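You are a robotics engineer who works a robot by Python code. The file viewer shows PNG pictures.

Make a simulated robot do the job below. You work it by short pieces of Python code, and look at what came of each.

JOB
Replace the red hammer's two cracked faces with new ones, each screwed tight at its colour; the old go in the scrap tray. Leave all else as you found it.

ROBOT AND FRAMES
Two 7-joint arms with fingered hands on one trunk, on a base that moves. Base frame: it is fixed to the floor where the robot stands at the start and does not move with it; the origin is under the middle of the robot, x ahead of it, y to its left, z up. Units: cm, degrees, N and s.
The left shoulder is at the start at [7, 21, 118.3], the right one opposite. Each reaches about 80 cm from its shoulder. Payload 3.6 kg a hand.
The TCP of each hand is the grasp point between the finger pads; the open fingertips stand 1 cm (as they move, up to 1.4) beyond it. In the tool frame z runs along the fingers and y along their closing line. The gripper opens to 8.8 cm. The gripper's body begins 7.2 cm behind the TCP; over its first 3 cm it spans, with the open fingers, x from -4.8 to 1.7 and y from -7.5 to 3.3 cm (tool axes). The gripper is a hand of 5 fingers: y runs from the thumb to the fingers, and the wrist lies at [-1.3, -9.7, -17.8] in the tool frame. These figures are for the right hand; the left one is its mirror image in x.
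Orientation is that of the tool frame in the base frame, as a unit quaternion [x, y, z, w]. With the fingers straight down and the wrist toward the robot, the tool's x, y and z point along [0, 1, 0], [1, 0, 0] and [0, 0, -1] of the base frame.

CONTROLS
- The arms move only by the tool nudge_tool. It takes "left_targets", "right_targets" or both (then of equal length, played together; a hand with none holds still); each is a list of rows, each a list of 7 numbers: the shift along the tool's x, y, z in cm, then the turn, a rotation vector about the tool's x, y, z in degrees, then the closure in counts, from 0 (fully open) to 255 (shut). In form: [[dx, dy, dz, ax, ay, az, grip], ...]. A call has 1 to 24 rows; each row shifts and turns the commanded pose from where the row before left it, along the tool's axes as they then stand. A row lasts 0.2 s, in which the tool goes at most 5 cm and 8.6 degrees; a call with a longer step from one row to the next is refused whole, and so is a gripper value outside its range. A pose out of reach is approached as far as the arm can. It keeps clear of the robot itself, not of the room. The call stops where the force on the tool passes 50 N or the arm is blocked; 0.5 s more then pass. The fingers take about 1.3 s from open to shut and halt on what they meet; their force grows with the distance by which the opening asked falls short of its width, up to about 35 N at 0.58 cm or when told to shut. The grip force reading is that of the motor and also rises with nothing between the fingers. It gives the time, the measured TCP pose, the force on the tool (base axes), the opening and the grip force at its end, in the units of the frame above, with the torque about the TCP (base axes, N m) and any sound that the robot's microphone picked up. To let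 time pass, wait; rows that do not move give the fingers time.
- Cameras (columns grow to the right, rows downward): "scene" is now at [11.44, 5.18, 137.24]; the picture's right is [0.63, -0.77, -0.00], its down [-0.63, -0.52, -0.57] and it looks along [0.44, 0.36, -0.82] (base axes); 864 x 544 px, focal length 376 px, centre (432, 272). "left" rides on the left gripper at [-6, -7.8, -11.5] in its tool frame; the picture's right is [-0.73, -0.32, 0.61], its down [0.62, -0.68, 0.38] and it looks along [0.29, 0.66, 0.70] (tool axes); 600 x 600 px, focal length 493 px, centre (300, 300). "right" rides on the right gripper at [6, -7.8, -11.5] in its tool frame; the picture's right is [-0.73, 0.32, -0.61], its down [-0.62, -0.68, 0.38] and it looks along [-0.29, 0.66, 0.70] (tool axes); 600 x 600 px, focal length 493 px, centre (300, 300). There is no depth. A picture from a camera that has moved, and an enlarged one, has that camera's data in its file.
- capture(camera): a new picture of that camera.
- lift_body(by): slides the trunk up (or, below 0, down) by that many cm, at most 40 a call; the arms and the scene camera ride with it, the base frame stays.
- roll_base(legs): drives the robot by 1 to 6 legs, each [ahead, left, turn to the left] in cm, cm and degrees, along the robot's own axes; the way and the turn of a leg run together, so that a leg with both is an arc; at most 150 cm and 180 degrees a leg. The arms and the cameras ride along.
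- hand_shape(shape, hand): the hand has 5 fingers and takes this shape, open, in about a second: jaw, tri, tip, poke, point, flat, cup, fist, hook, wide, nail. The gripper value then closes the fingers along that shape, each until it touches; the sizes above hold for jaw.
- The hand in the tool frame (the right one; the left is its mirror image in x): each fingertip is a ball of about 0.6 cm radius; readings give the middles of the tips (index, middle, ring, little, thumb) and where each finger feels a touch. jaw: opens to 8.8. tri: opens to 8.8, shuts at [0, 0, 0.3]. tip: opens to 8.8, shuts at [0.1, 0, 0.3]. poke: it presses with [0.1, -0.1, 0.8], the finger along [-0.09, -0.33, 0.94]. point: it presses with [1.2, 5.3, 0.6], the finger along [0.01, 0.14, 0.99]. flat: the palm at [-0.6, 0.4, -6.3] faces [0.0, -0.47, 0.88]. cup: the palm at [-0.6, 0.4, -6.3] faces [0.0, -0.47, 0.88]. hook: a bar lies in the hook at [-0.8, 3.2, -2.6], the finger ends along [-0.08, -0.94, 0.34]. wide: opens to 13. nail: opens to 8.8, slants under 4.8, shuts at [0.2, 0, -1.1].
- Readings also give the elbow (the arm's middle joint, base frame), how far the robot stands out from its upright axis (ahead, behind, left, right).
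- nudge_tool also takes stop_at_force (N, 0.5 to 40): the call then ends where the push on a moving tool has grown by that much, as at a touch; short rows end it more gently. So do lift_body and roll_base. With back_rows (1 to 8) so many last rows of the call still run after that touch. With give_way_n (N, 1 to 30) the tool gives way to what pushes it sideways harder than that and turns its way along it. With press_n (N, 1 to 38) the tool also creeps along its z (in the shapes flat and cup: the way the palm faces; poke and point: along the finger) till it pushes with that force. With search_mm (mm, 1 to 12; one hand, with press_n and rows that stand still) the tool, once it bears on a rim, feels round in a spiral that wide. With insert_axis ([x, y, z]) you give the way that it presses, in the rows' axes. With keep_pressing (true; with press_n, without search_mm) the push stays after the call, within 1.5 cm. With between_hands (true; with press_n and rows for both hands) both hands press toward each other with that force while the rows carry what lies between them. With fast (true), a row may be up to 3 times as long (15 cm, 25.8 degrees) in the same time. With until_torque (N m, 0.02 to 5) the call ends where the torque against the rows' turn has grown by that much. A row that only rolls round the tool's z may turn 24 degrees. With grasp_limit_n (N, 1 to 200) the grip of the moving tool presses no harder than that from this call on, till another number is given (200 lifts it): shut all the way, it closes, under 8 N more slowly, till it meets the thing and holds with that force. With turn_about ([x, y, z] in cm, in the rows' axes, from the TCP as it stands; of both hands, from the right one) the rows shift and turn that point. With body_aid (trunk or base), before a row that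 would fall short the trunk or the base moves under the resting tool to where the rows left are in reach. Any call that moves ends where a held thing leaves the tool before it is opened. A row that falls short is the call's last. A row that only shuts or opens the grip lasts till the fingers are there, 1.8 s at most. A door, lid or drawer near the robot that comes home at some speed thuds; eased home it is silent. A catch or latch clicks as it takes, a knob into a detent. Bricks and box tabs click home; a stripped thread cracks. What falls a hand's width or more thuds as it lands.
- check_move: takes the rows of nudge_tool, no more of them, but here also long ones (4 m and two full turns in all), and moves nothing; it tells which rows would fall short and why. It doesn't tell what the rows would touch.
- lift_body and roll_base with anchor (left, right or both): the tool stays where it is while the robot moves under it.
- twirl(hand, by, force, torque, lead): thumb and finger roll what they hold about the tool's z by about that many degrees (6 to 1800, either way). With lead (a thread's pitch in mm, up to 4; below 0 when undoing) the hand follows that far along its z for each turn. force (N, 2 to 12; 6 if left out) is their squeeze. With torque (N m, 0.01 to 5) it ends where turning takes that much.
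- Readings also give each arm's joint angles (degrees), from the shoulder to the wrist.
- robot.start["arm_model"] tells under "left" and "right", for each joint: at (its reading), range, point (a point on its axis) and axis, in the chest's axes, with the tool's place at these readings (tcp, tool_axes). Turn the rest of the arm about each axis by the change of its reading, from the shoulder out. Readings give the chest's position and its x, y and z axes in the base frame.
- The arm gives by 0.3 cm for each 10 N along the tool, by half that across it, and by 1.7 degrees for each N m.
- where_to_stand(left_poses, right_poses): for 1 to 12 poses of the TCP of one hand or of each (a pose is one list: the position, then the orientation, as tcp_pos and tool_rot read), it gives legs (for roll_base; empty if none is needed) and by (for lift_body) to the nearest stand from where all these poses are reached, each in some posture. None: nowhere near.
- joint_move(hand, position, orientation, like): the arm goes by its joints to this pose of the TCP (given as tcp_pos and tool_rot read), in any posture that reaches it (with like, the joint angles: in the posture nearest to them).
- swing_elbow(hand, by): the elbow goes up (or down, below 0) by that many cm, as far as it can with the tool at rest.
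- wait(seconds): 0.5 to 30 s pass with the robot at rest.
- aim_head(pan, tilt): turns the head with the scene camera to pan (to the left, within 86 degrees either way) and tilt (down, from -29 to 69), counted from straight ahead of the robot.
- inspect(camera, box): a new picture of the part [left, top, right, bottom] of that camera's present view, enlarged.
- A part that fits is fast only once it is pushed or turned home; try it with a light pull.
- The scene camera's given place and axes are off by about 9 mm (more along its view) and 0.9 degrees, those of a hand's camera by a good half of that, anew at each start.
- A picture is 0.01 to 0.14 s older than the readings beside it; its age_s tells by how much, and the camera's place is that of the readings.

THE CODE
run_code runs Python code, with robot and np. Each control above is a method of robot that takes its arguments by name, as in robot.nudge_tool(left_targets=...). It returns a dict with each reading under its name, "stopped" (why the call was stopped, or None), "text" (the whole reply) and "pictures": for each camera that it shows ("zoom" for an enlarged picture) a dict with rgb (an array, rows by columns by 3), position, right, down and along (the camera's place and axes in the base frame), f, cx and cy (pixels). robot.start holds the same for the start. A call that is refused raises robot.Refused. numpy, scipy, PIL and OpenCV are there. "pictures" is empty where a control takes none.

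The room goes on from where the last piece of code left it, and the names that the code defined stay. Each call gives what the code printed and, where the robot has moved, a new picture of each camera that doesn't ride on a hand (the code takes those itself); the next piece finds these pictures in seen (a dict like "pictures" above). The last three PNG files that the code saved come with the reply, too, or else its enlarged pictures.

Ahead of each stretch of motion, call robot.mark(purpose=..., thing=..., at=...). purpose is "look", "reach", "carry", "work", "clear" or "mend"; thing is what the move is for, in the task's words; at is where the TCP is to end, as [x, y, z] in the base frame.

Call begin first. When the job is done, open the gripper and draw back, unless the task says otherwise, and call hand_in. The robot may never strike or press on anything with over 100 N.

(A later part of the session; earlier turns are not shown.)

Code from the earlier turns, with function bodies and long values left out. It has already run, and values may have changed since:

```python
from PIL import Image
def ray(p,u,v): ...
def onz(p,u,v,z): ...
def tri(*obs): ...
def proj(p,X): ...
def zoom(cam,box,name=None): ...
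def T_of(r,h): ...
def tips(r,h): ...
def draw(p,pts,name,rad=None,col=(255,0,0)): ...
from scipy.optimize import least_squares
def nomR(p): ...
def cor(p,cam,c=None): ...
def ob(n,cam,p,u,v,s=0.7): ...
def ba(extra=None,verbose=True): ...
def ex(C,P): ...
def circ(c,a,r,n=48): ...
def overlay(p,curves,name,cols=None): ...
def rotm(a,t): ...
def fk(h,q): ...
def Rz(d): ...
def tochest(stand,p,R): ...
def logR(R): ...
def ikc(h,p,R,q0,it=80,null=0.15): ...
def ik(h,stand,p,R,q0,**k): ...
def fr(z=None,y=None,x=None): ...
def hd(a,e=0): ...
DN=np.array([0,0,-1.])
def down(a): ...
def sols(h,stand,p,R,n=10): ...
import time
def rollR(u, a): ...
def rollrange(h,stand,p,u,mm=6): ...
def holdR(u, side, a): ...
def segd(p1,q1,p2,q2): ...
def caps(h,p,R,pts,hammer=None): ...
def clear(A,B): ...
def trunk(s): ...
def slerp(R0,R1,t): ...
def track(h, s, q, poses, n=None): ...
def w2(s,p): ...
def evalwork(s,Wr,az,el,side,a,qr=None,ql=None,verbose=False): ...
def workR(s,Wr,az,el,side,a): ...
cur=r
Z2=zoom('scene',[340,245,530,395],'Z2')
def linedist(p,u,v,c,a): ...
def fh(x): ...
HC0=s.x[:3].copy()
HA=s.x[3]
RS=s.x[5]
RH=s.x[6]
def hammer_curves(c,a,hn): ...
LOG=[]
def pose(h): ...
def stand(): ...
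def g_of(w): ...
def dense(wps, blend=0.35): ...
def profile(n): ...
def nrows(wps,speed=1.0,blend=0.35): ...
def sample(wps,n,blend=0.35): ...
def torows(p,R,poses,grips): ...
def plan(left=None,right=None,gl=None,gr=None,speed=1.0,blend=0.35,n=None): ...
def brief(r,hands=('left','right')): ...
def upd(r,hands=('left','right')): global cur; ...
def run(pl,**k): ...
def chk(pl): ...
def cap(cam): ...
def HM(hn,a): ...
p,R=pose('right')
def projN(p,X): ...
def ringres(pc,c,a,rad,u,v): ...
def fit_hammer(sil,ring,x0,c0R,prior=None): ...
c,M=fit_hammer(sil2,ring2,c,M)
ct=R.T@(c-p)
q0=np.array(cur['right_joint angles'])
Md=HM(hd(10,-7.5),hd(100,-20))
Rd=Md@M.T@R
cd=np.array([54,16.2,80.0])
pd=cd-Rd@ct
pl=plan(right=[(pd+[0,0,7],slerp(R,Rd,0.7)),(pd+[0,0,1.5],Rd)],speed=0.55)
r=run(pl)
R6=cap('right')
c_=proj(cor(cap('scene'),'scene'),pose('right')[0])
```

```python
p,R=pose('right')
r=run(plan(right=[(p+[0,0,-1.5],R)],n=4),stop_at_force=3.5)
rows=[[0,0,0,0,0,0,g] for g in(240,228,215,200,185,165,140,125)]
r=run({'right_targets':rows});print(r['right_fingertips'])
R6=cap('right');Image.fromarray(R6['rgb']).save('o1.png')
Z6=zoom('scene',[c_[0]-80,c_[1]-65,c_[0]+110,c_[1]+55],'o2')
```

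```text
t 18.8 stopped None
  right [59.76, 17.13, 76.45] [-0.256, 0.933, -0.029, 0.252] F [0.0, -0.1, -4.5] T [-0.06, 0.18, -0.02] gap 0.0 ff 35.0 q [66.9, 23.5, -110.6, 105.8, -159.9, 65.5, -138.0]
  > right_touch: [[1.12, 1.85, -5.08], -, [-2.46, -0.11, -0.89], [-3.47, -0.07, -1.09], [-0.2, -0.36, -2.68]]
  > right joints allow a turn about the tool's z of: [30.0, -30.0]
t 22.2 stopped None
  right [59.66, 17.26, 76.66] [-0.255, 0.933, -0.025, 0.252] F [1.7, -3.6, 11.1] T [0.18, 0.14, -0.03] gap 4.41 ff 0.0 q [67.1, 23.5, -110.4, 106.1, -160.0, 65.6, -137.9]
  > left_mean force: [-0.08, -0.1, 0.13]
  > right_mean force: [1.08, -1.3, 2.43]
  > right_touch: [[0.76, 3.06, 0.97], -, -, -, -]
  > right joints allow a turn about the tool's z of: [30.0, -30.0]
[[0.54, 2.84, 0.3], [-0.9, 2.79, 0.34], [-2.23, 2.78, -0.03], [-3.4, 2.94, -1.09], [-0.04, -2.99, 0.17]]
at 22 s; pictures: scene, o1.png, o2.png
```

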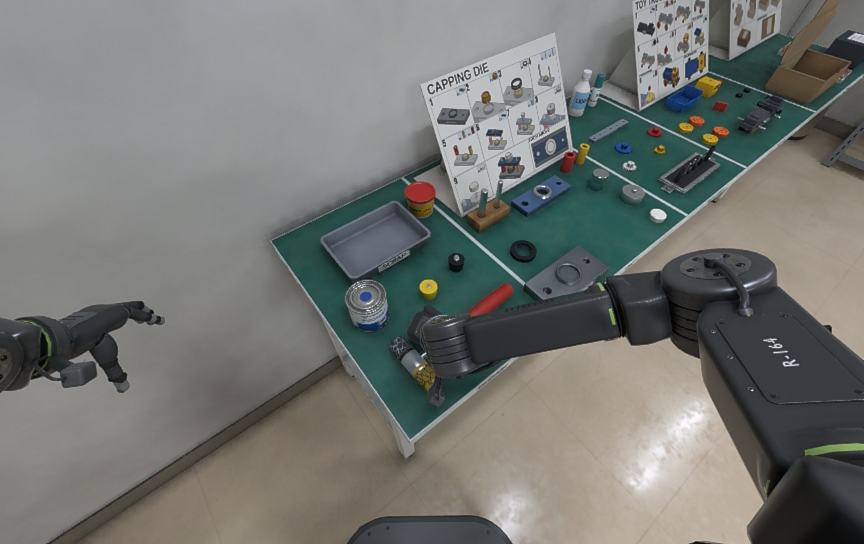

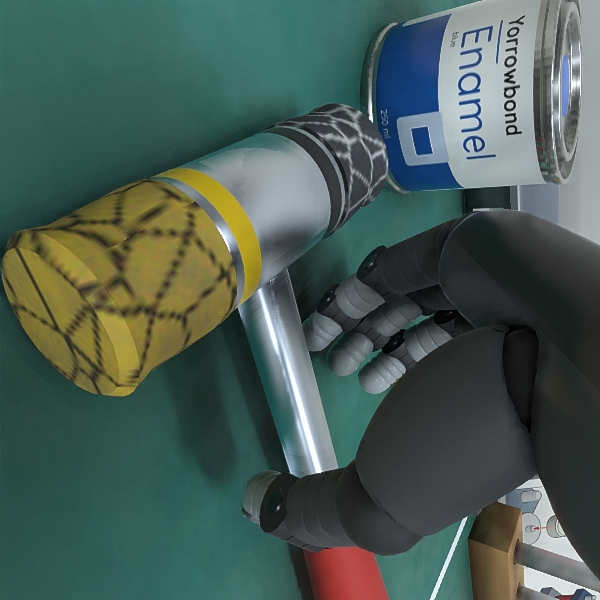

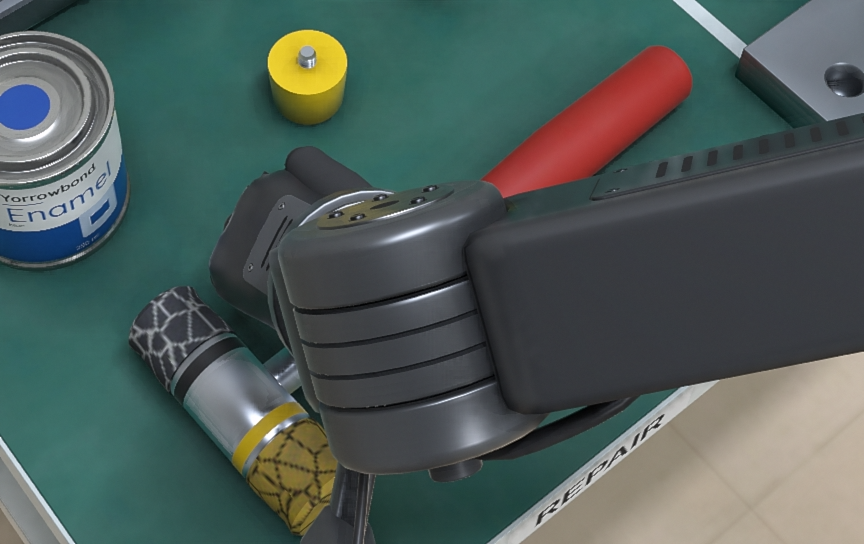

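```python
def fit_flat(sil,ring,c0,az0,z=76.7):
    CP={id(o[0]):cor(o[0],o[1]) for o in list(sil)+list(ring)}
    def f(x):
        c=np.array([x[0],x[1],z]);M=HM(hd(x[2],-0.4),hd(x[2]+90));r=[]
        for p,cam,k,u,v in sil:r.append(linedist(CP[id(p)],u,v,c,M[:,1] if k=='h' else M[:,0])-dict(s=RS,h=RH,g=1.55)[k])
        for p,cam,k,t,rad,u,v in ring:
            a=M[:,0] if k=='s' else M[:,1];r.append(ringres(CP[id(p)],c+t*a,a,rad,u,v))
        return np.array(r)
    jac=lambda x:np.column_stack([(f(x+e)-f(x-e))/2e-3 for e in np.eye(3)*1e-3])
    s=least_squares(f,[c0[0],c0[1],az0],jac);print('res',np.round(s.fun,2));return np.array([s.x[0],s.x[1],z]),s.x[2]
def grip_curves(c,hn): return [circ(c+t*hn,hn,rr) for t,rr in((11.5,1.1),(17,1.55),(24.5,1.55))]
silA=[(Z6,'scene','h',178,400),(Z6,'scene','h',243,345),(Z6,'scene','h',232,460),(Z6,'scene','h',296,402),(Z6,'scene','g',600,88),(Z6,'scene','g',640,142),
      (R6,'right','s',246,330),(R6,'right','s',297,310),(R6,'right','s',284,460),(R6,'right','s',334,450),(R6,'right','h',200,160),(R6,'right','h',300,250)]
c,az=fit_flat(silA,[],np.array([53.5,14.5]),17);print(c,az)
overlay(cor(R6,'right'),hammer_curves(c,hd(az+90),hd(az))+grip_curves(c,hd(az)),'o1');overlay(cor(Z6,'scene'),hammer_curves(c,hd(az+90),hd(az))+grip_curves(c,hd(az)),'o2')
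overlay(cor(Z2,'scene'),hammer_curves(HC0,hd(HA+90),hd(HA))+grip_curves(HC0+[0,0,-.1],hd(HA)),'o3')
```

```text
res [ 0.01 -0.1  -0.06 -0.05 -0.1  -0.09 -0.05  0.03  0.07  0.01 -0.17 -0.09]
[53.74 15.41 76.7 ] 13.854937511046547
at 22 s; pictures: o1.png, o2.png, o3.png
```

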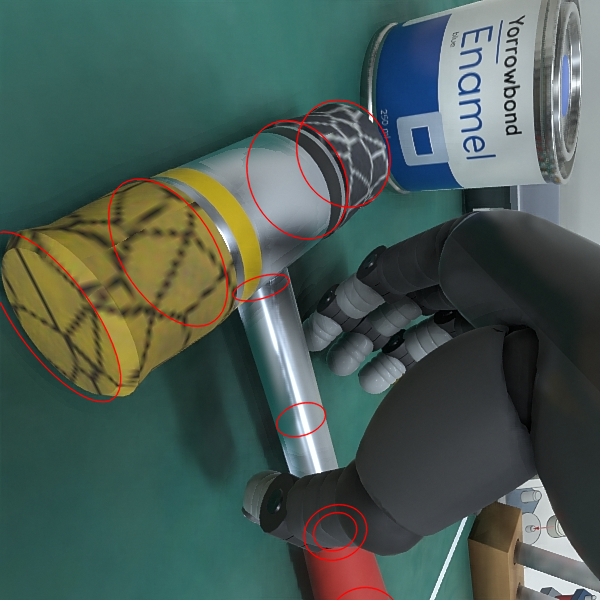

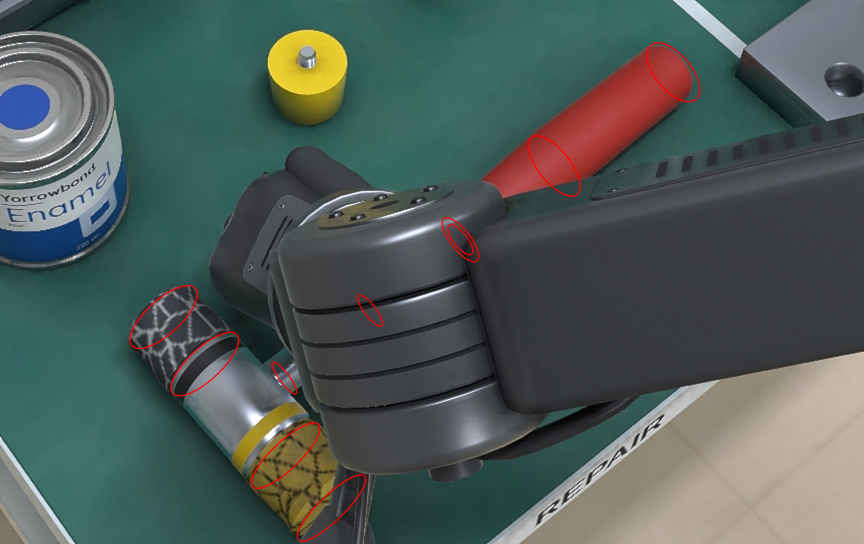

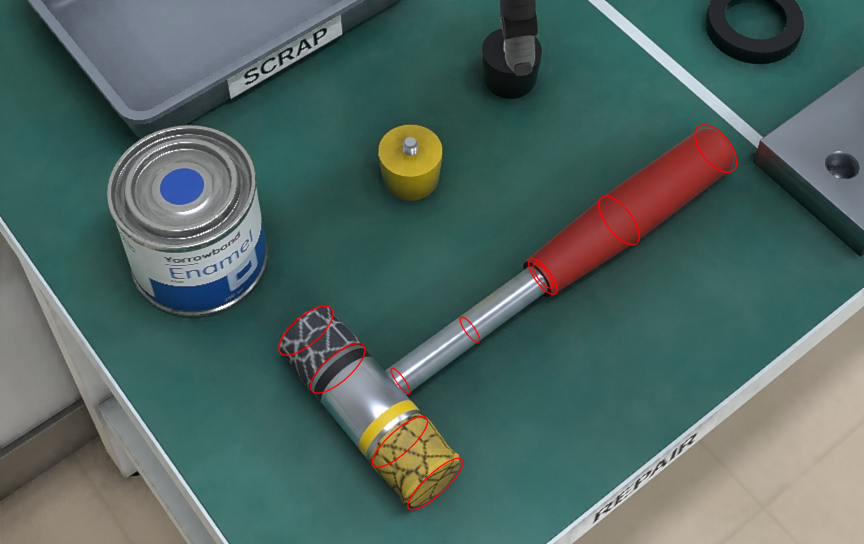

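```python
HC,HAz=c.copy(),az
D=13.0
RG=down(HAz+90);pG=HC+D*hd(HAz);pG[2]=76.75
p,R=pose('right')
robot.mark(purpose='mend',thing='red hammer',at=pG.round(1).tolist())
pl=plan(right=[(p+[0.5,0,4.5],slerp(R,RG,0.15)),(pG+[0,0,5],RG),(pG+[0,0,0.2],RG)],gr=g_of(5.0),speed=0.7);chk(pl)
r=run(pl)
R7=cap('right')
overlay(cor(R7,'right'),hammer_curves(HC,hd(HAz+90),hd(HAz))+grip_curves(HC+[0,0,-.1],hd(HAz))+[circ(t,cor(R7,'right')['along'],0.6) for t in tips(r,'right')],'o1')
print(r['right_fingertips'])
```

```text
10 rows: every row is in reach
right fingertips at the last pose, as now bent (base frame): [[65.3, 21.0, 76.4], [66.7, 21.3, 76.4], [68.0, 21.7, 76.7], [69.2, 22.2, 77.7], [67.2, 15.6, 76.5]]
t 24.8 stopped None
  right [66.5, 18.15, 76.57] [-0.12, 0.993, -0.004, -0.002] F [-0.2, -0.1, -0.3] T [0.0, 0.03, 0.02] gap 4.91 ff 0.1 q [64.0, 40.5, -100.8, 100.2, -142.7, 36.8, -135.8]
  > right joints allow a turn about the tool's z of: [50.0, -20.0]
[[0.53, 3.1, 0.26], [-0.92, 3.1, 0.35], [-2.26, 3.12, 0.0], [-3.46, 3.29, -0.95], [0.0, -3.08, 0.26]]
at 25 s; pictures: scene, o1.png
```

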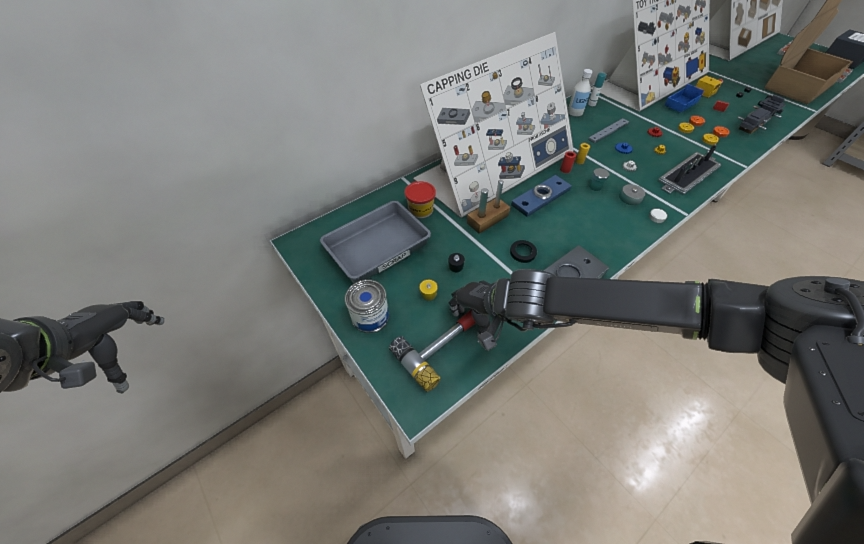

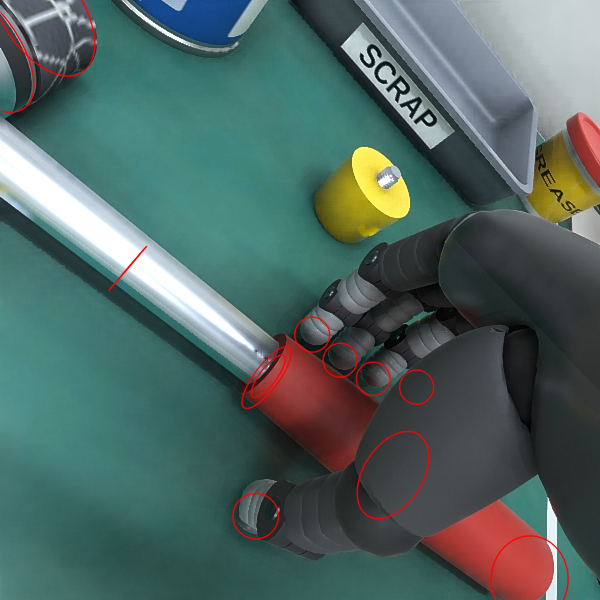

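```python
Z7=zoom('scene',[375,300,505,400],'o2')
ZR7=zoom('right',[100,200,460,560],'o3')
```

```text
at 25 s; pictures: o2.png, o3.png
```

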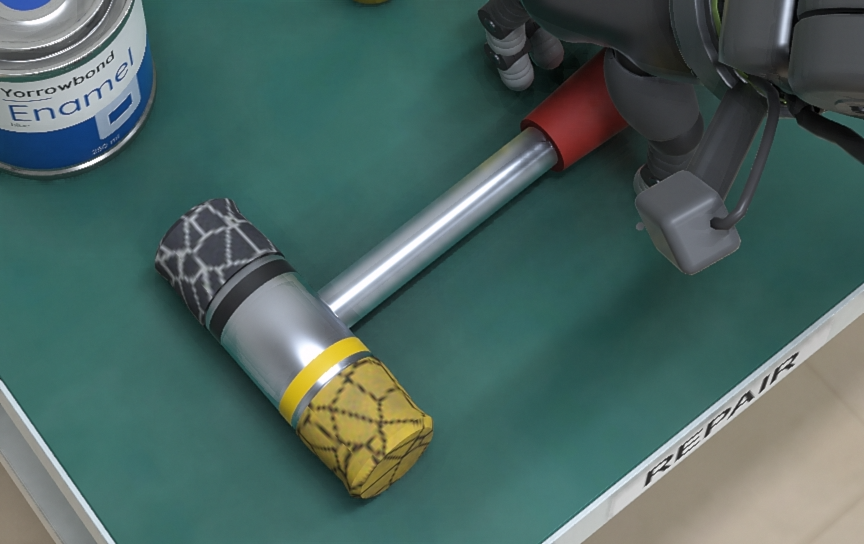

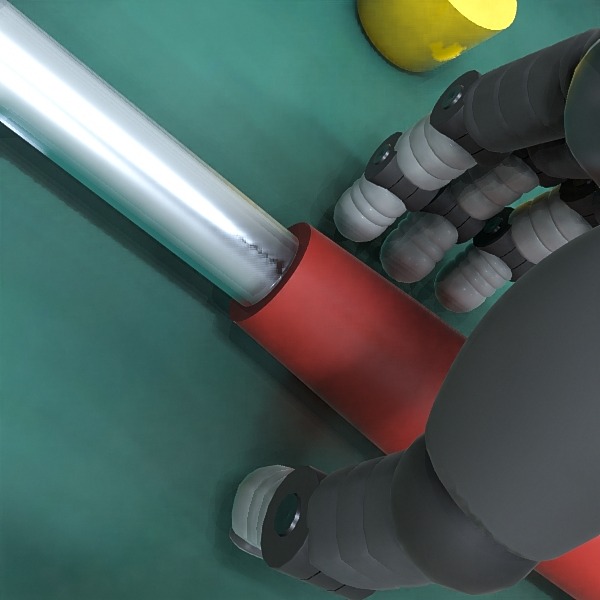

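```python
silB=[(Z7,'scene','h',222,343),(Z7,'scene','h',298,277),(Z7,'scene','h',282,414),(Z7,'scene','h',358,340),(Z7,'scene','s',317,292),(Z7,'scene','s',351,328),(Z7,'scene','s',522,132),(Z7,'scene','s',556,165)]
silC=[(ZR7,'right','s',10,0),(ZR7,'right','s',0,121),(ZR7,'right','s',290,231),(ZR7,'right','s',240,301)]
c,az=fit_flat(silB,[],HC,HAz);print(c,az)
c2,M2=fit_hammer(silB+silC,[],c,HM(hd(az),hd(az+90)),prior=0.05);print(c2,M2[:,0],M2[:,1])
p,R=pose('right')
for cc,hn in((c,hd(az,-.4)),(c2,M2[:,0])): print('grip in tool',R.T@(cc+D*hn-p),R.T@hn)
print(r['right_fingertips'],tips(r,'right'))
```

```text
res [-0.07 -0.08 -0.04 -0.02  0.04  0.04  0.04  0.05]
[53.68 15.5  76.7 ] 14.072530994866607
res [-0.08 -0.09 -0.04 -0.04  0.02  0.05  0.04  0.04  0.03 -0.01 -0.04 -0.02
 -0.   -0.01  0.03 -0.01 -0.   -0.  ]
[53.6  15.31 77.2 ] [ 0.97  0.24 -0.  ] [-0.24  0.97 -0.03]
grip in tool [ 0.08  0.55 -0.04] [-1.    0.01  0.  ]
grip in tool [ 0.21  0.33 -0.62] [-1.  0. -0.]
[[0.53, 3.1, 0.26], [-0.92, 3.1, 0.35], [-2.26, 3.12, 0.0], [-3.46, 3.29, -0.95], [0.0, -3.08, 0.26]] [[65.25 21.03 76.29]
 [66.65 21.38 76.19]
 [67.95 21.72 76.54]
 [69.08 22.18 77.48]
 [67.23 15.16 76.33]]
at 25 s; pictures: none, as the robot has not moved
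```

```python
pp,RR=T_of(LOG[-2],'right');print('table touch',pp+RR@[0.76,3.06,0.97])
r=run({'right_targets':[[0,0.3,-0.1,0,0,0,g_of(4.4)],[0,0.2,-0.1,0,0,0,g_of(3.8)],[0,0,0,0,0,0,255]]})
print(r['right_fingertips'])
R8=cap('right');Image.fromarray(R8['rgb']).save('o1.png')
Z8=zoom('scene',[375,300,505,400],'o2')
```

```text
table touch [58.15 19.63 74.93]
t 27.2 stopped None
  right [66.33, 18.87, 76.93] [-0.122, 0.993, -0.004, -0.003] F [-0.4, -1.4, 2.0] T [0.01, -0.01, 0.09] gap 1.11 ff 35.0 q [64.8, 39.9, -100.9, 99.5, -141.5, 36.8, -136.5]
  > right_touch: [[0.5, 0.66, 0.44], [-1.07, 0.79, 0.31], [-2.27, 0.81, 0.24], -, [-0.02, -1.74, 0.25]]
  > right joints allow a turn about the tool's z of: [50.0, -20.0]
[[0.51, 0.99, 0.29], [-1.0, 1.15, 0.32], [-2.26, 1.1, 0.04], [-3.59, 0.78, -0.97], [-0.04, -1.92, 0.21]]
at 27 s; pictures: scene, o1.png, o2.png
```

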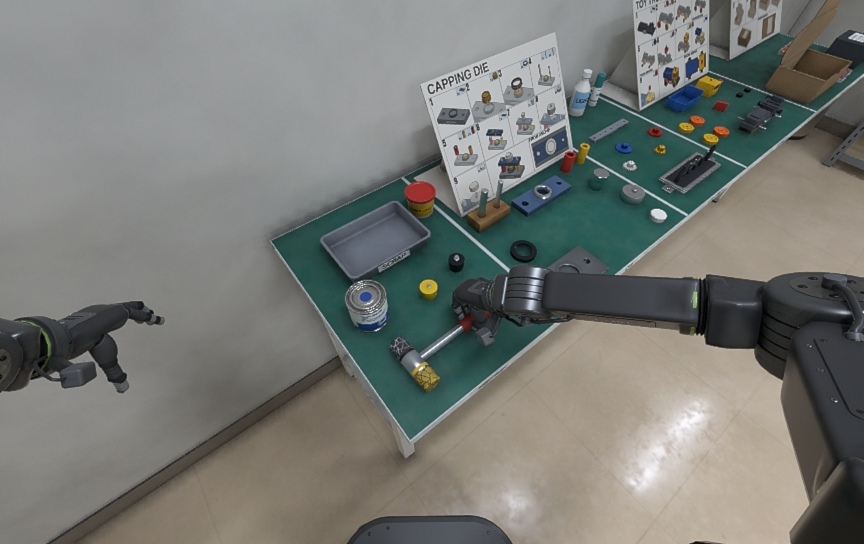

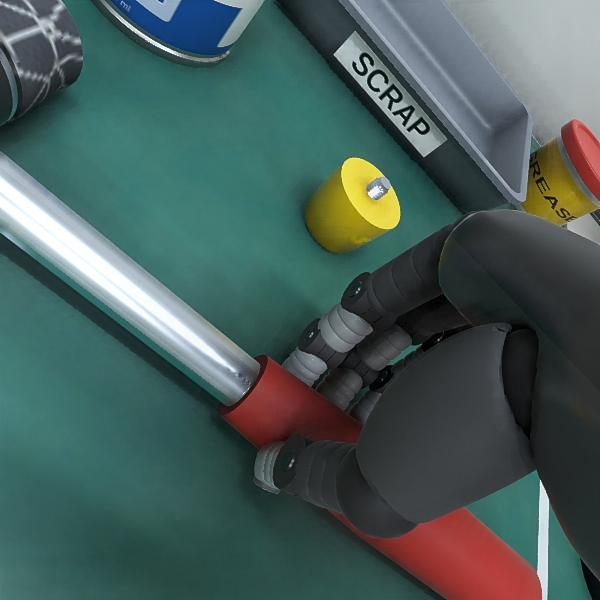

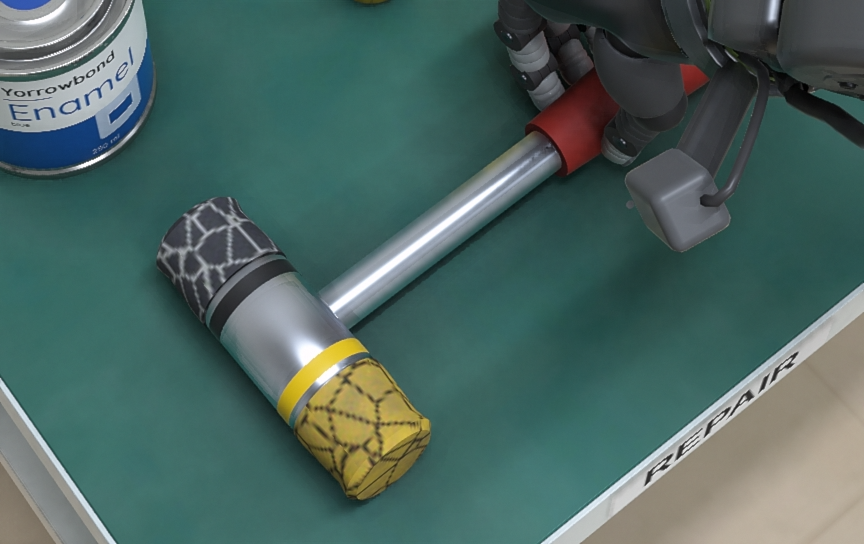

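```python
p,R=pose('right')
robot.mark(purpose='carry',thing='red hammer',at=(p+[0,0,9]).round(1).tolist())
pl=plan(right=[(p+[0,0,9],R)],speed=0.45);pl['right_targets']+=[[0,0,0,0,0,0,255]]*2
r=run(pl);print(r['right_fingertips'])
R9=cap('right');Image.fromarray(R9['rgb']).save('o1.png')
Z9=zoom('scene',[375,280,505,380],'o2')
```

```text
t 28.7 stopped stopped in row 6 (right hand): the held thing left the tool; the commanded pose is now the measured one
  right [66.55, 19.0, 82.18] [-0.119, 0.993, -0.002, 0.0] F [0.2, 0.1, -0.3] T [-0.02, -0.01, -0.02] gap 0.0 ff 21.4 q [70.5, 42.7, -99.6, 106.4, -135.9, 42.2, -137.7]
  > right joints allow a turn about the tool's z of: [150.0, -20.0]
  > stopped in row 6 (right hand): the held thing left the tool; the commanded pose is now the measured one
[[0.52, 0.38, 0.4], [-0.85, 0.32, 0.39], [-2.31, 0.45, -0.04], [-3.64, 0.38, -1.0], [0.02, -0.4, 0.13]]
at 29 s; pictures: scene, o1.png, o2.png
```

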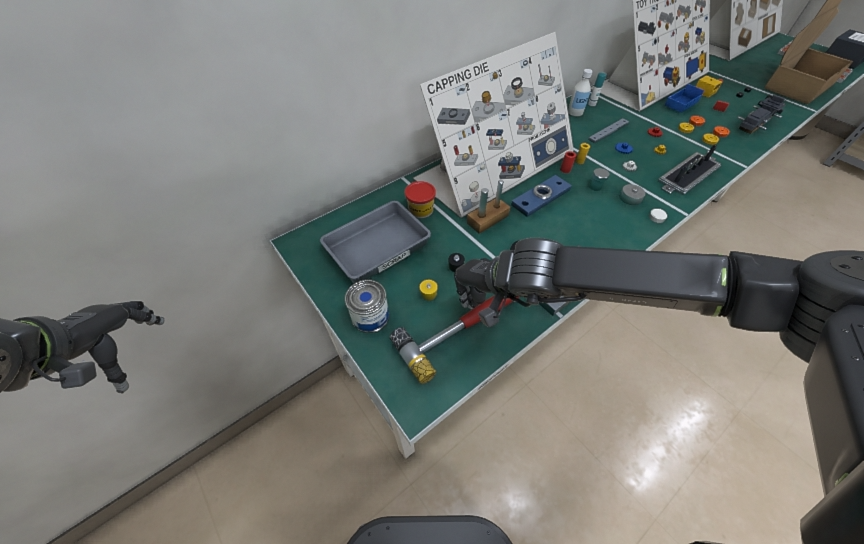

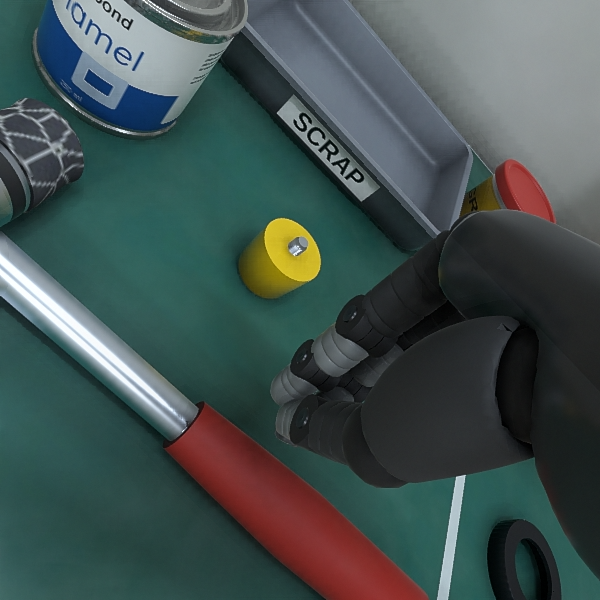

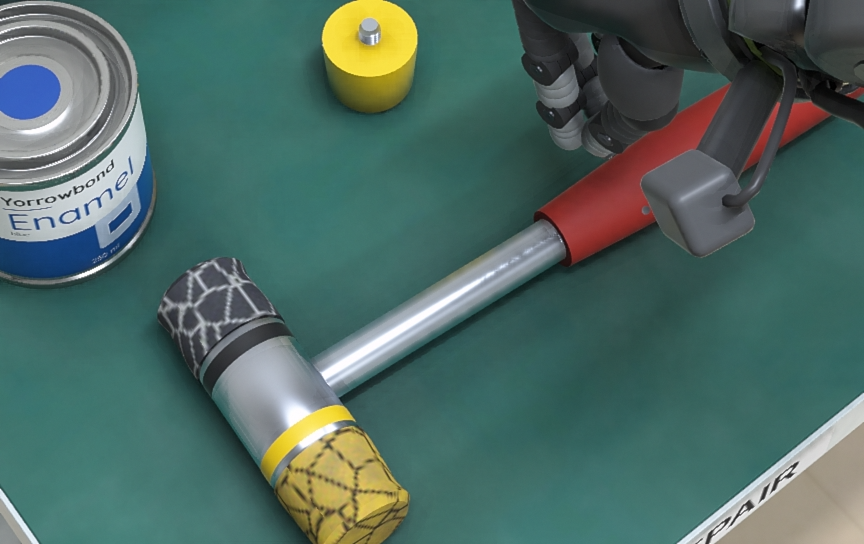

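```python
silB=[(Z9,'scene','h',213,400),(Z9,'scene','h',294,338),(Z9,'scene','h',262,470),(Z9,'scene','h',346,405),(Z9,'scene','s',312,361),(Z9,'scene','s',339,398),(Z9,'scene','s',534,223),(Z9,'scene','s',563,259)]
HC,HAz=fit_flat(silB,[],HC,HAz);print(HC,HAz)
overlay(cor(R9,'right'),hammer_curves(HC,hd(HAz+90),hd(HAz))+grip_curves(HC+[0,0,-.1],hd(HAz)),'o1');overlay(cor(Z9,'scene'),hammer_curves(HC,hd(HAz+90),hd(HAz))+grip_curves(HC+[0,0,-.1],hd(HAz)),'o2')
```

```text
res [ 0.01 -0.05 -0.02  0.04  0.   -0.02  0.02  0.04]
[54.09 17.11 76.7 ] 7.9115612264548565
at 29 s; pictures: o1.png, o2.png
```

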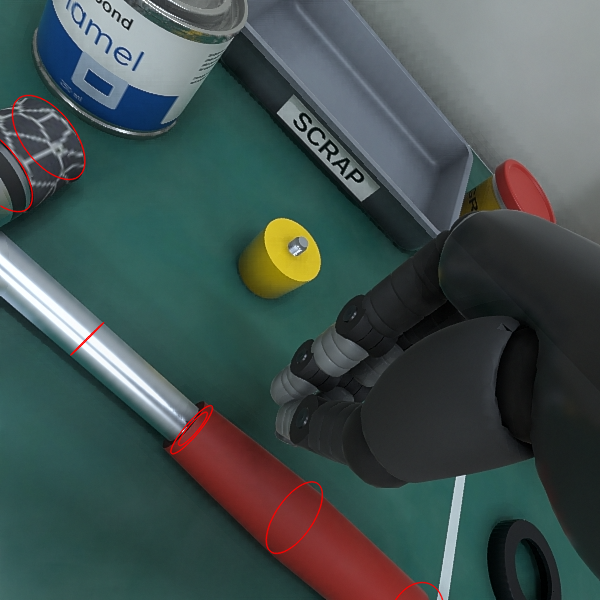

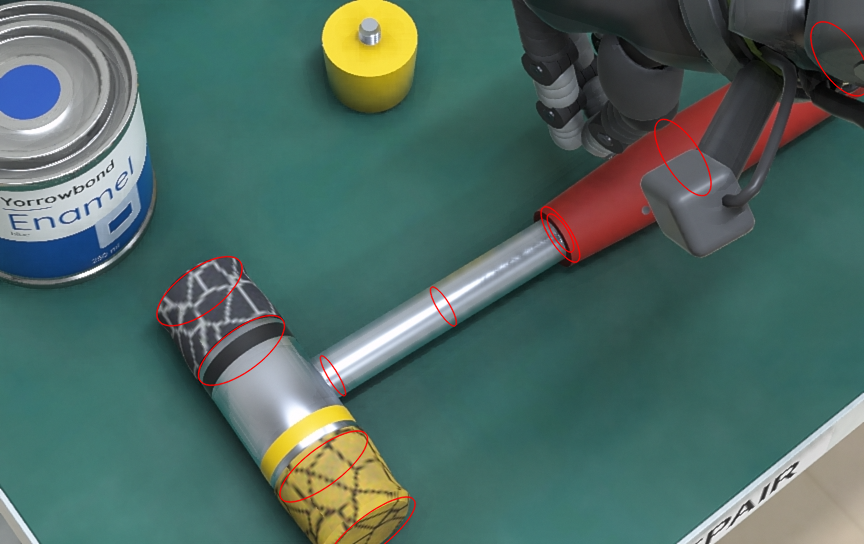

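```python
D=14.3
RG=down(HAz+90);pG=HC+D*hd(HAz);pG[2]=76.05
robot.mark(purpose='mend',thing='red hammer',at=pG.round(1).tolist())
pl=plan(right=[(pG+[0,0,5.5],RG),(pG,RG)],gr=g_of(5.0),n=9)
r=run(pl)
print(pG)
r=run({'right_targets':[[0,0,0,0,0,0,255]]*3})
print(r['right_fingertips'])
R10=cap('right');Image.fromarray(R10['rgb']).save('o1.png')
Z10=zoom('scene',[375,280,535,400],'o2')
```

```text
t 30.9 stopped None
  right [68.11, 18.98, 76.03] [-0.072, 0.997, -0.002, 0.001] F [-0.7, -0.3, 0.5] T [0.04, -0.03, 0.02] gap 5.16 ff 0.1 q [62.2, 40.4, -98.8, 98.1, -145.9, 38.4, -131.2]
  > right joints allow a turn about the tool's z of: [50.0, -20.0]
[68.25 19.07 76.05]
t 34.4 stopped None
  right [68.11, 19.05, 76.15] [-0.071, 0.997, -0.001, 0.0] F [0.4, 0.8, 0.5] T [0.02, -0.02, -0.09] gap 0.09 ff 35.1 q [62.1, 40.4, -98.7, 98.2, -146.2, 38.8, -130.8]
  > left_mean force: [-0.03, 0.15, -0.02]
  > right_mean force: [-0.06, 0.21, 0.03]
  > right_touch: [[0.82, 1.41, -2.59], -, -, [-4.09, 1.19, -3.72], [0.16, -1.0, -2.55]]
  > right joints allow a turn about the tool's z of: [50.0, -20.0]
[[0.46, 0.39, 0.18], [-0.84, -0.8, -0.24], [-2.37, 0.04, -0.29], [-3.6, 0.4, -1.1], [-0.03, 0.09, -0.2]]
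at 34 s; pictures: scene, o1.png, o2.png
```

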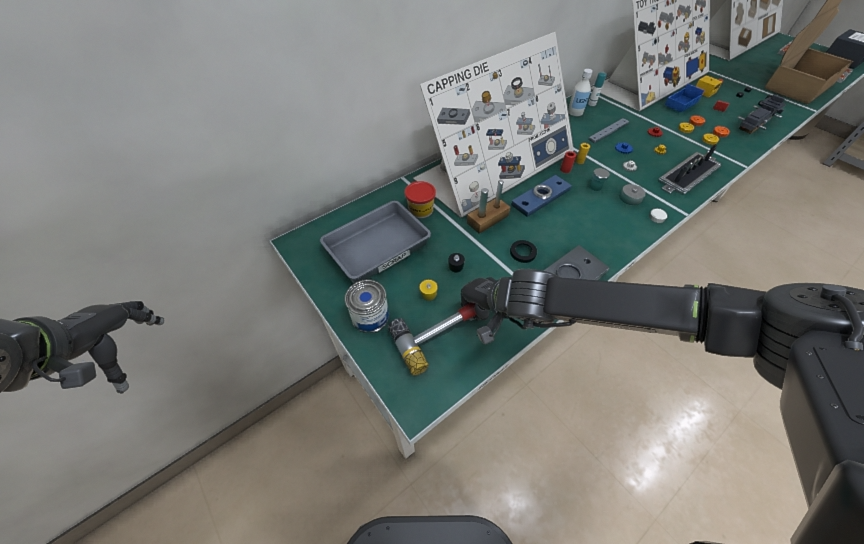

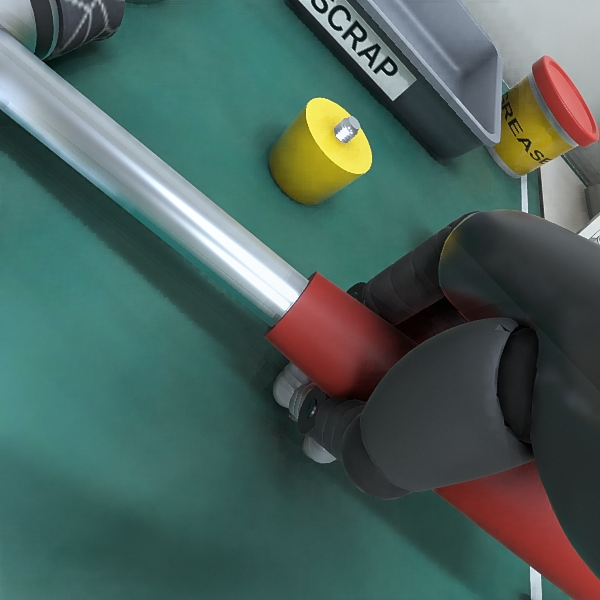

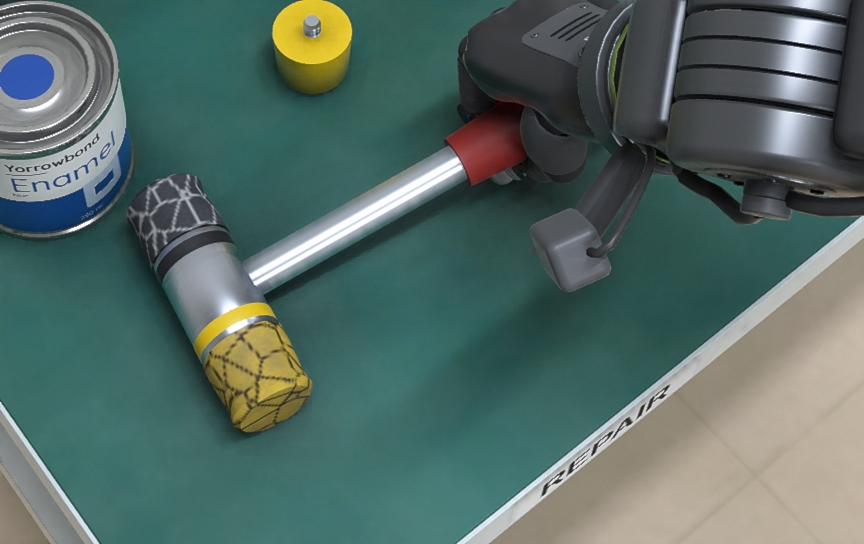

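```python
p,R=pose('right')
robot.mark(purpose='carry',thing='red hammer',at=(p+[0,0,10]).round(1).tolist())
pl=plan(right=[(p+[0,0,10],R)],speed=0.45);pl['right_targets']+=[[0,0,0,0,0,0,255]]*2
r=run(pl);print(r['right_fingertips'])
R11=cap('right');Image.fromarray(R11['rgb']).save('o1.png')
Z11=zoom('scene',[370,255,560,385],'o2')
```

```text
t 36.9 stopped None
  right [68.22, 19.1, 86.1] [-0.071, 0.997, 0.0, 0.001] F [-0.6, -0.1, -5.2] T [0.04, -0.22, 0.0] gap 0.02 ff 34.7 q [72.9, 45.8, -96.1, 110.9, -134.8, 48.5, -133.8]
  > left_mean force: [0.05, 0.24, -0.21]
  > right_mean force: [-0.11, -0.05, -5.08]
  > right_touch: [[0.81, 1.34, -3.02], -, -, [-4.09, 1.02, -5.49], [0.12, -1.18, -2.89]]
  > right joints allow a turn about the tool's z of: [140.0, -20.0]
[[0.49, 0.15, 0.33], [-0.72, -0.92, -0.34], [-2.2, -0.35, -0.18], [-3.65, -0.03, -1.2], [-0.1, 0.12, -0.16]]
at 37 s; pictures: scene, o1.png, o2.png
```

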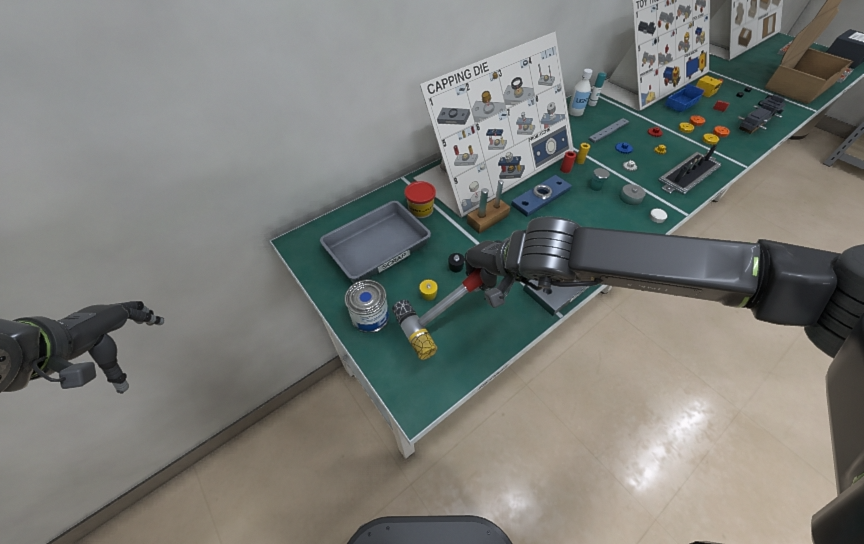

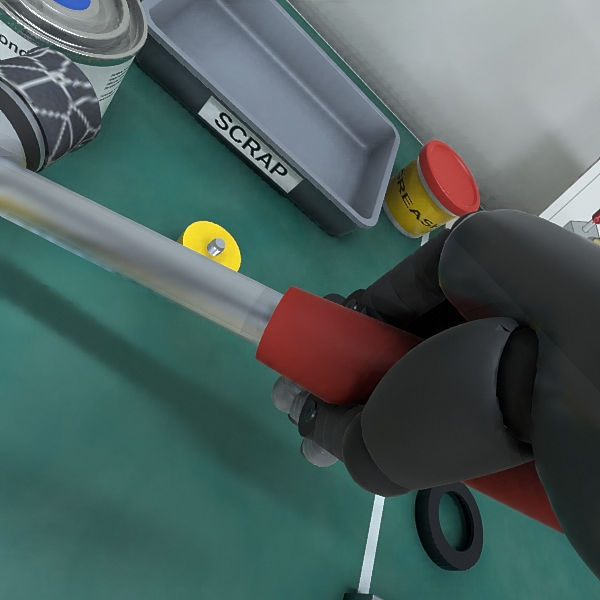

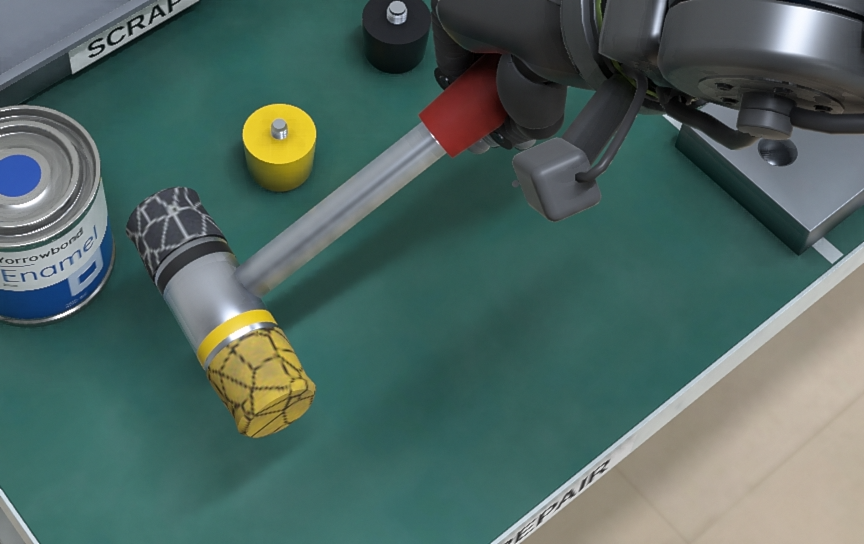

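```python
p,R=pose('right')
sil=[(Z11,'scene','h',165,297),(Z11,'scene','h',236,256),(Z11,'scene','h',198,355),(Z11,'scene','h',270,311),(Z11,'scene','s',238,265),(Z11,'scene','s',263,296),(Z11,'scene','s',421,123),(Z11,'scene','s',446,153),
     (R11,'right','s',30,170),(R11,'right','s',2,216),(R11,'right','s',283,293),(R11,'right','s',258,345)]
ring=[(Z11,'scene','h',-2.5,1.7,240,327),(Z11,'scene','h',2.5,1.7,186,241),(R11,'right','h',2.5,1.7,30,110),(R11,'right','s',11.3,1.1,275,318)]
c,M=fit_hammer(sil,ring,p+R@[12,1.5,3],HM(R@[-.9,-.1,-.45],R@[0,1,0]))
def report(c,M):
    p,R=pose('right');print('head',c,'in tool',R.T@(c-p),'| handle',M[:,0],'in tool',R.T@M[:,0],'| axis',M[:,1],'in tool',R.T@M[:,1])
report(c,M)
overlay(cor(R11,'right'),hammer_curves(c,M[:,1],M[:,0])+grip_curves(c,M[:,0]),'o1');overlay(cor(Z11,'scene'),hammer_curves(c,M[:,1],M[:,0])+grip_curves(c,M[:,0]),'o2')
```

```text
res [ 0.01 -0.04 -0.08  0.03  0.11 -0.02 -0.01  0.05  0.01  0.02  0.04  0.02
  0.01 -0.01 -0.08  0.02]
head [55.43 18.65 82.74] in tool [12.73  1.36  3.33] | handle [0.9  0.05 0.44] in tool [-0.9  -0.08 -0.44] | axis [ 0.02  0.99 -0.15] in tool [-0.16  0.98  0.15]
at 37 s; pictures: o1.png, o2.png
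```

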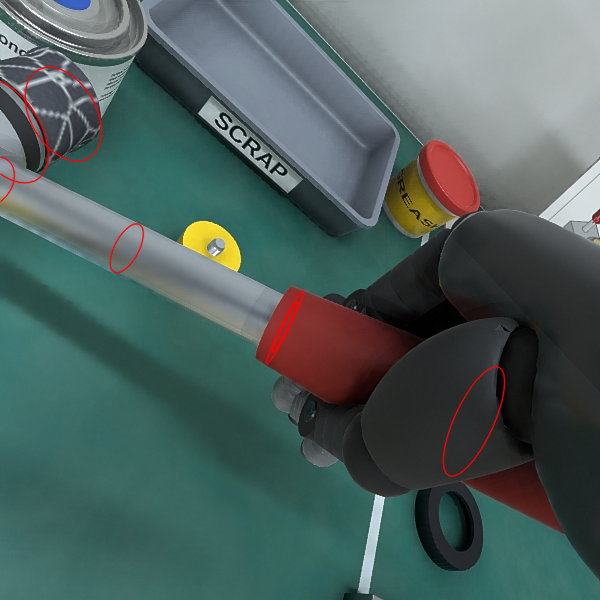

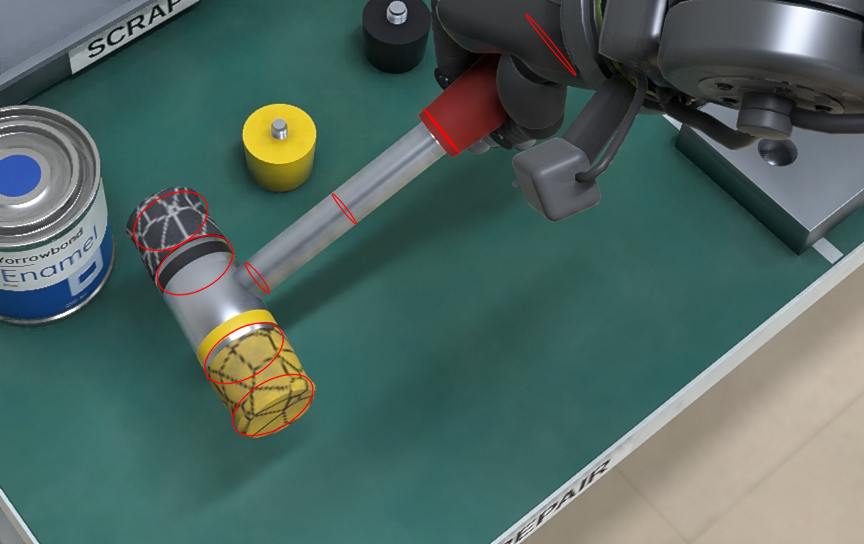

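```python
p,R=pose('right')
hn_t=R.T@M[:,0];ax_t=np.array([-0.12,0.99,0.08]);MT=HM(hn_t,ax_t);CT=R.T@(c-p)
def capsR(p,R,pts):
    C=caps('right',p,R,pts);c=p+R@CT;hn=R@MT[:,0]
    C['handle']=(c+10*hn,c+25*hn,1.7);C['fing']=(p+R@[-1.5,1,-1],p+R@[-1.5,0,-7],3.8);return C
def workR(s,Wr,az,el,side,a):
    u=hd(az+s[2],el);W=w2(s,Wr);Hc=W+3.8*u;Rh=holdR(u,side,a)
    Mw=HM(-Rh[:,0],Rh[:,1]);R=Mw@MT.T;return Hc-R@CT,R
def evalwork(s,Wr,az,el,side,a,seeds,verbose=False):
    u=hd(az+s[2],el);W=w2(s,Wr);p,R=workR(s,Wr,az,el,side,a);best=None
    for sd in seeds:
        q,e,m,pts=ik('right',s,p,R,sd,it=40)
        if e>0.3 or m<10: continue
        CR=capsR(p,R,pts);ct=clear({k:v for k,v in CR.items() if k!='up'},trunk(s))
        if ct[0]<1.5 or min(c[1][2]-c[2] for c in CR.values())<77: continue
        if best is None or m>best[1]:best=(q,m,CR,ct,pts)
    if best is None:return None
    ok=[];q=np.array([15,40,-45,110,10,10,25.]);ql={}
    for rng_ in(range(60,300,20),range(40,-180,-20)):
        if 60 in ql:q=ql[60][0]
        for r in rng_:
            RL=rollR(u,r);q,e,m,pts=ik('left',s,W,RL,q,it=20)
            if e>0.5 or m<8:break
            CL=caps('left',W,RL,pts);c=clear(CL,best[2]);c2=clear({k:v for k,v in CL.items() if k!='up'},trunk(s))
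            ql[r]=(q,m,c,c2,pts[3])
            if c[0]>2 and c2[0]>1 and pts[3][2]<s[3]+3: ok.append(r)
    ok=sorted(ok);runs=[]
    for r in ok:
        if runs and r-runs[-1][1]==20:runs[-1][1]=r
        else:runs.append([r,r])
    if verbose:
        print('R',p,R.T.round(2).tolist(),best[0].round(),best[1],best[3],best[4][3])
        for r in sorted(ql):print(r,ql[r][0].round(),round(ql[r][1]),round(ql[r][2][0],1),ql[r][2][1:],round(ql[r][3][0],1),ql[r][4].round())
    if not runs:return None
    return max(runs,key=lambda r:r[1]-r[0]),round(best[1]),best[0].round().astype(int).tolist(),(R.T@DN).round(2).tolist()
S=stand();t0=time.time();res=[]
for Wr in([46,4,92],[52,8,92],[52,0,92]):
  for az,el in[(-80,-10),(-55,-10),(-30,-10),(-80,-28),(-55,-28),(-30,-28),(-55,-45)]:
    for a in(-40,-20,0,20,40):
        o=evalwork(S,Wr,az,el,-1,a,[[80,33,-102,111,-116,56,-27]])
        if o:res.append((o[0][1]-o[0][0],o[1],Wr,az,el,a,o[0],o[2],o[3]))
for r_ in sorted(res,key=lambda r:-(min(r[0],200)+4*r[1]))[:30]:print(r_)
print(time.time()-t0)
```

```text
(240, 21, [52, 8, 92], -30, -28, 0, [-20, 220], [81, 39, -105, 115, -132, 60, -51], [-0.43, 0.35, 0.83])
(320, 18, [52, 8, 92], -55, -45, -20, [-80, 240], [94, 32, -111, 111, -97, 63, -46], [-0.15, 0.64, 0.76])
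(320, 18, [52, 8, 92], -55, -45, 0, [-80, 240], [83, 33, -109, 122, -130, 63, -12], [-0.39, 0.61, 0.69])
(260, 17, [52, 0, 92], -55, -45, 0, [-80, 180], [76, 50, -102, 127, -130, 63, -26], [-0.39, 0.61, 0.69])
(260, 16, [46, 4, 92], -55, -45, -20, [-80, 180], [94, 43, -112, 127, -104, 65, -40], [-0.15, 0.64, 0.76])
(240, 16, [52, 8, 92], -30, -28, -20, [-20, 220], [99, 29, -114, 104, -103, 65, -73], [-0.14, 0.38, 0.91])
(260, 16, [52, 0, 92], -55, -45, -20, [-80, 180], [92, 47, -108, 115, -98, 65, -57], [-0.15, 0.64, 0.76])
(400, 14, [46, 4, 92], -80, -28, -20, [-160, 240], [115, 9, -125, 130, -94, 66, 13], [-0.14, 0.38, 0.91])
(320, 14, [52, 8, 92], -55, -28, -20, [-100, 220], [108, 20, -122, 114, -101, 67, -32], [-0.14, 0.38, 0.91])
(280, 13, [46, 4, 92], -55, -28, -20, [-60, 220], [110, 27, -125, 131, -107, 68, -23], [-0.14, 0.38, 0.91])
(220, 12, [52, 8, 92], -30, -10, -20, [-40, 180], [109, 21, -124, 114, -118, 69, -53], [-0.11, 0.08, 0.99])
(220, 12, [52, 8, 92], -30, -10, 0, [-40, 180], [89, 33, -117, 120, -150, 69, -36], [-0.44, 0.05, 0.9])
(320, 12, [52, 8, 92], -55, -28, 0, [-100, 220], [99, 18, -126, 123, -131, 69, 3], [-0.43, 0.35, 0.83])
(200, 12, [52, 0, 92], -80, -28, -20, [-160, 40], [113, 20, -127, 124, -97, 69, -2], [-0.14, 0.38, 0.91])
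(260, 11, [46, 4, 92], -55, -10, -20, [-60, 200], [123, 5, -133, 131, -102, 70, -8], [-0.11, 0.08, 0.99])
(400, 11, [46, 4, 92], -80, -28, -40, [-160, 240], [119, 15, -125, 118, -70, 70, -27], [0.16, 0.42, 0.89])
(260, 11, [46, 4, 92], -55, -45, -40, [-80, 180], [106, 33, -119, 109, -76, 70, -71], [0.09, 0.67, 0.74])
(320, 11, [52, 0, 92], -55, -28, -20, [-100, 220], [106, 37, -121, 121, -107, 70, -40], [-0.14, 0.38, 0.91])
(400, 10, [46, 4, 92], -80, -28, 0, [-160, 240], [111, -8, -132, 130, -112, 71, 50], [-0.43, 0.35, 0.83])
(260, 10, [52, 8, 92], -55, -10, -20, [-60, 200], [119, 2, -131, 115, -98, 71, -21], [-0.11, 0.08, 0.99])
(220, 10, [52, 0, 92], -30, -10, -20, [-20, 200], [105, 39, -121, 120, -125, 71, -63], [-0.11, 0.08, 0.99])
(200, 10, [52, 0, 92], -80, -28, 0, [-160, 40], [108, 7, -134, 127, -119, 71, 36], [-0.43, 0.35, 0.83])
(100, 23, [52, 0, 92], -30, -28, 0, [0, 100], [73, 54, -95, 118, -130, 58, -65], [-0.43, 0.35, 0.83])
(100, 15, [52, 0, 92], -30, -28, -20, [0, 100], [97, 43, -111, 109, -106, 66, -82], [-0.14, 0.38, 0.91])
(100, 14, [46, 4, 92], -30, -28, -20, [0, 100], [101, 39, -116, 121, -110, 67, -66], [-0.14, 0.38, 0.91])
(100, 14, [46, 4, 92], -30, -28, 0, [0, 100], [76, 50, -102, 130, -139, 65, -49], [-0.43, 0.35, 0.83])
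9.534847736358643
at 37 s; pictures: none, as the robot has not moved
```

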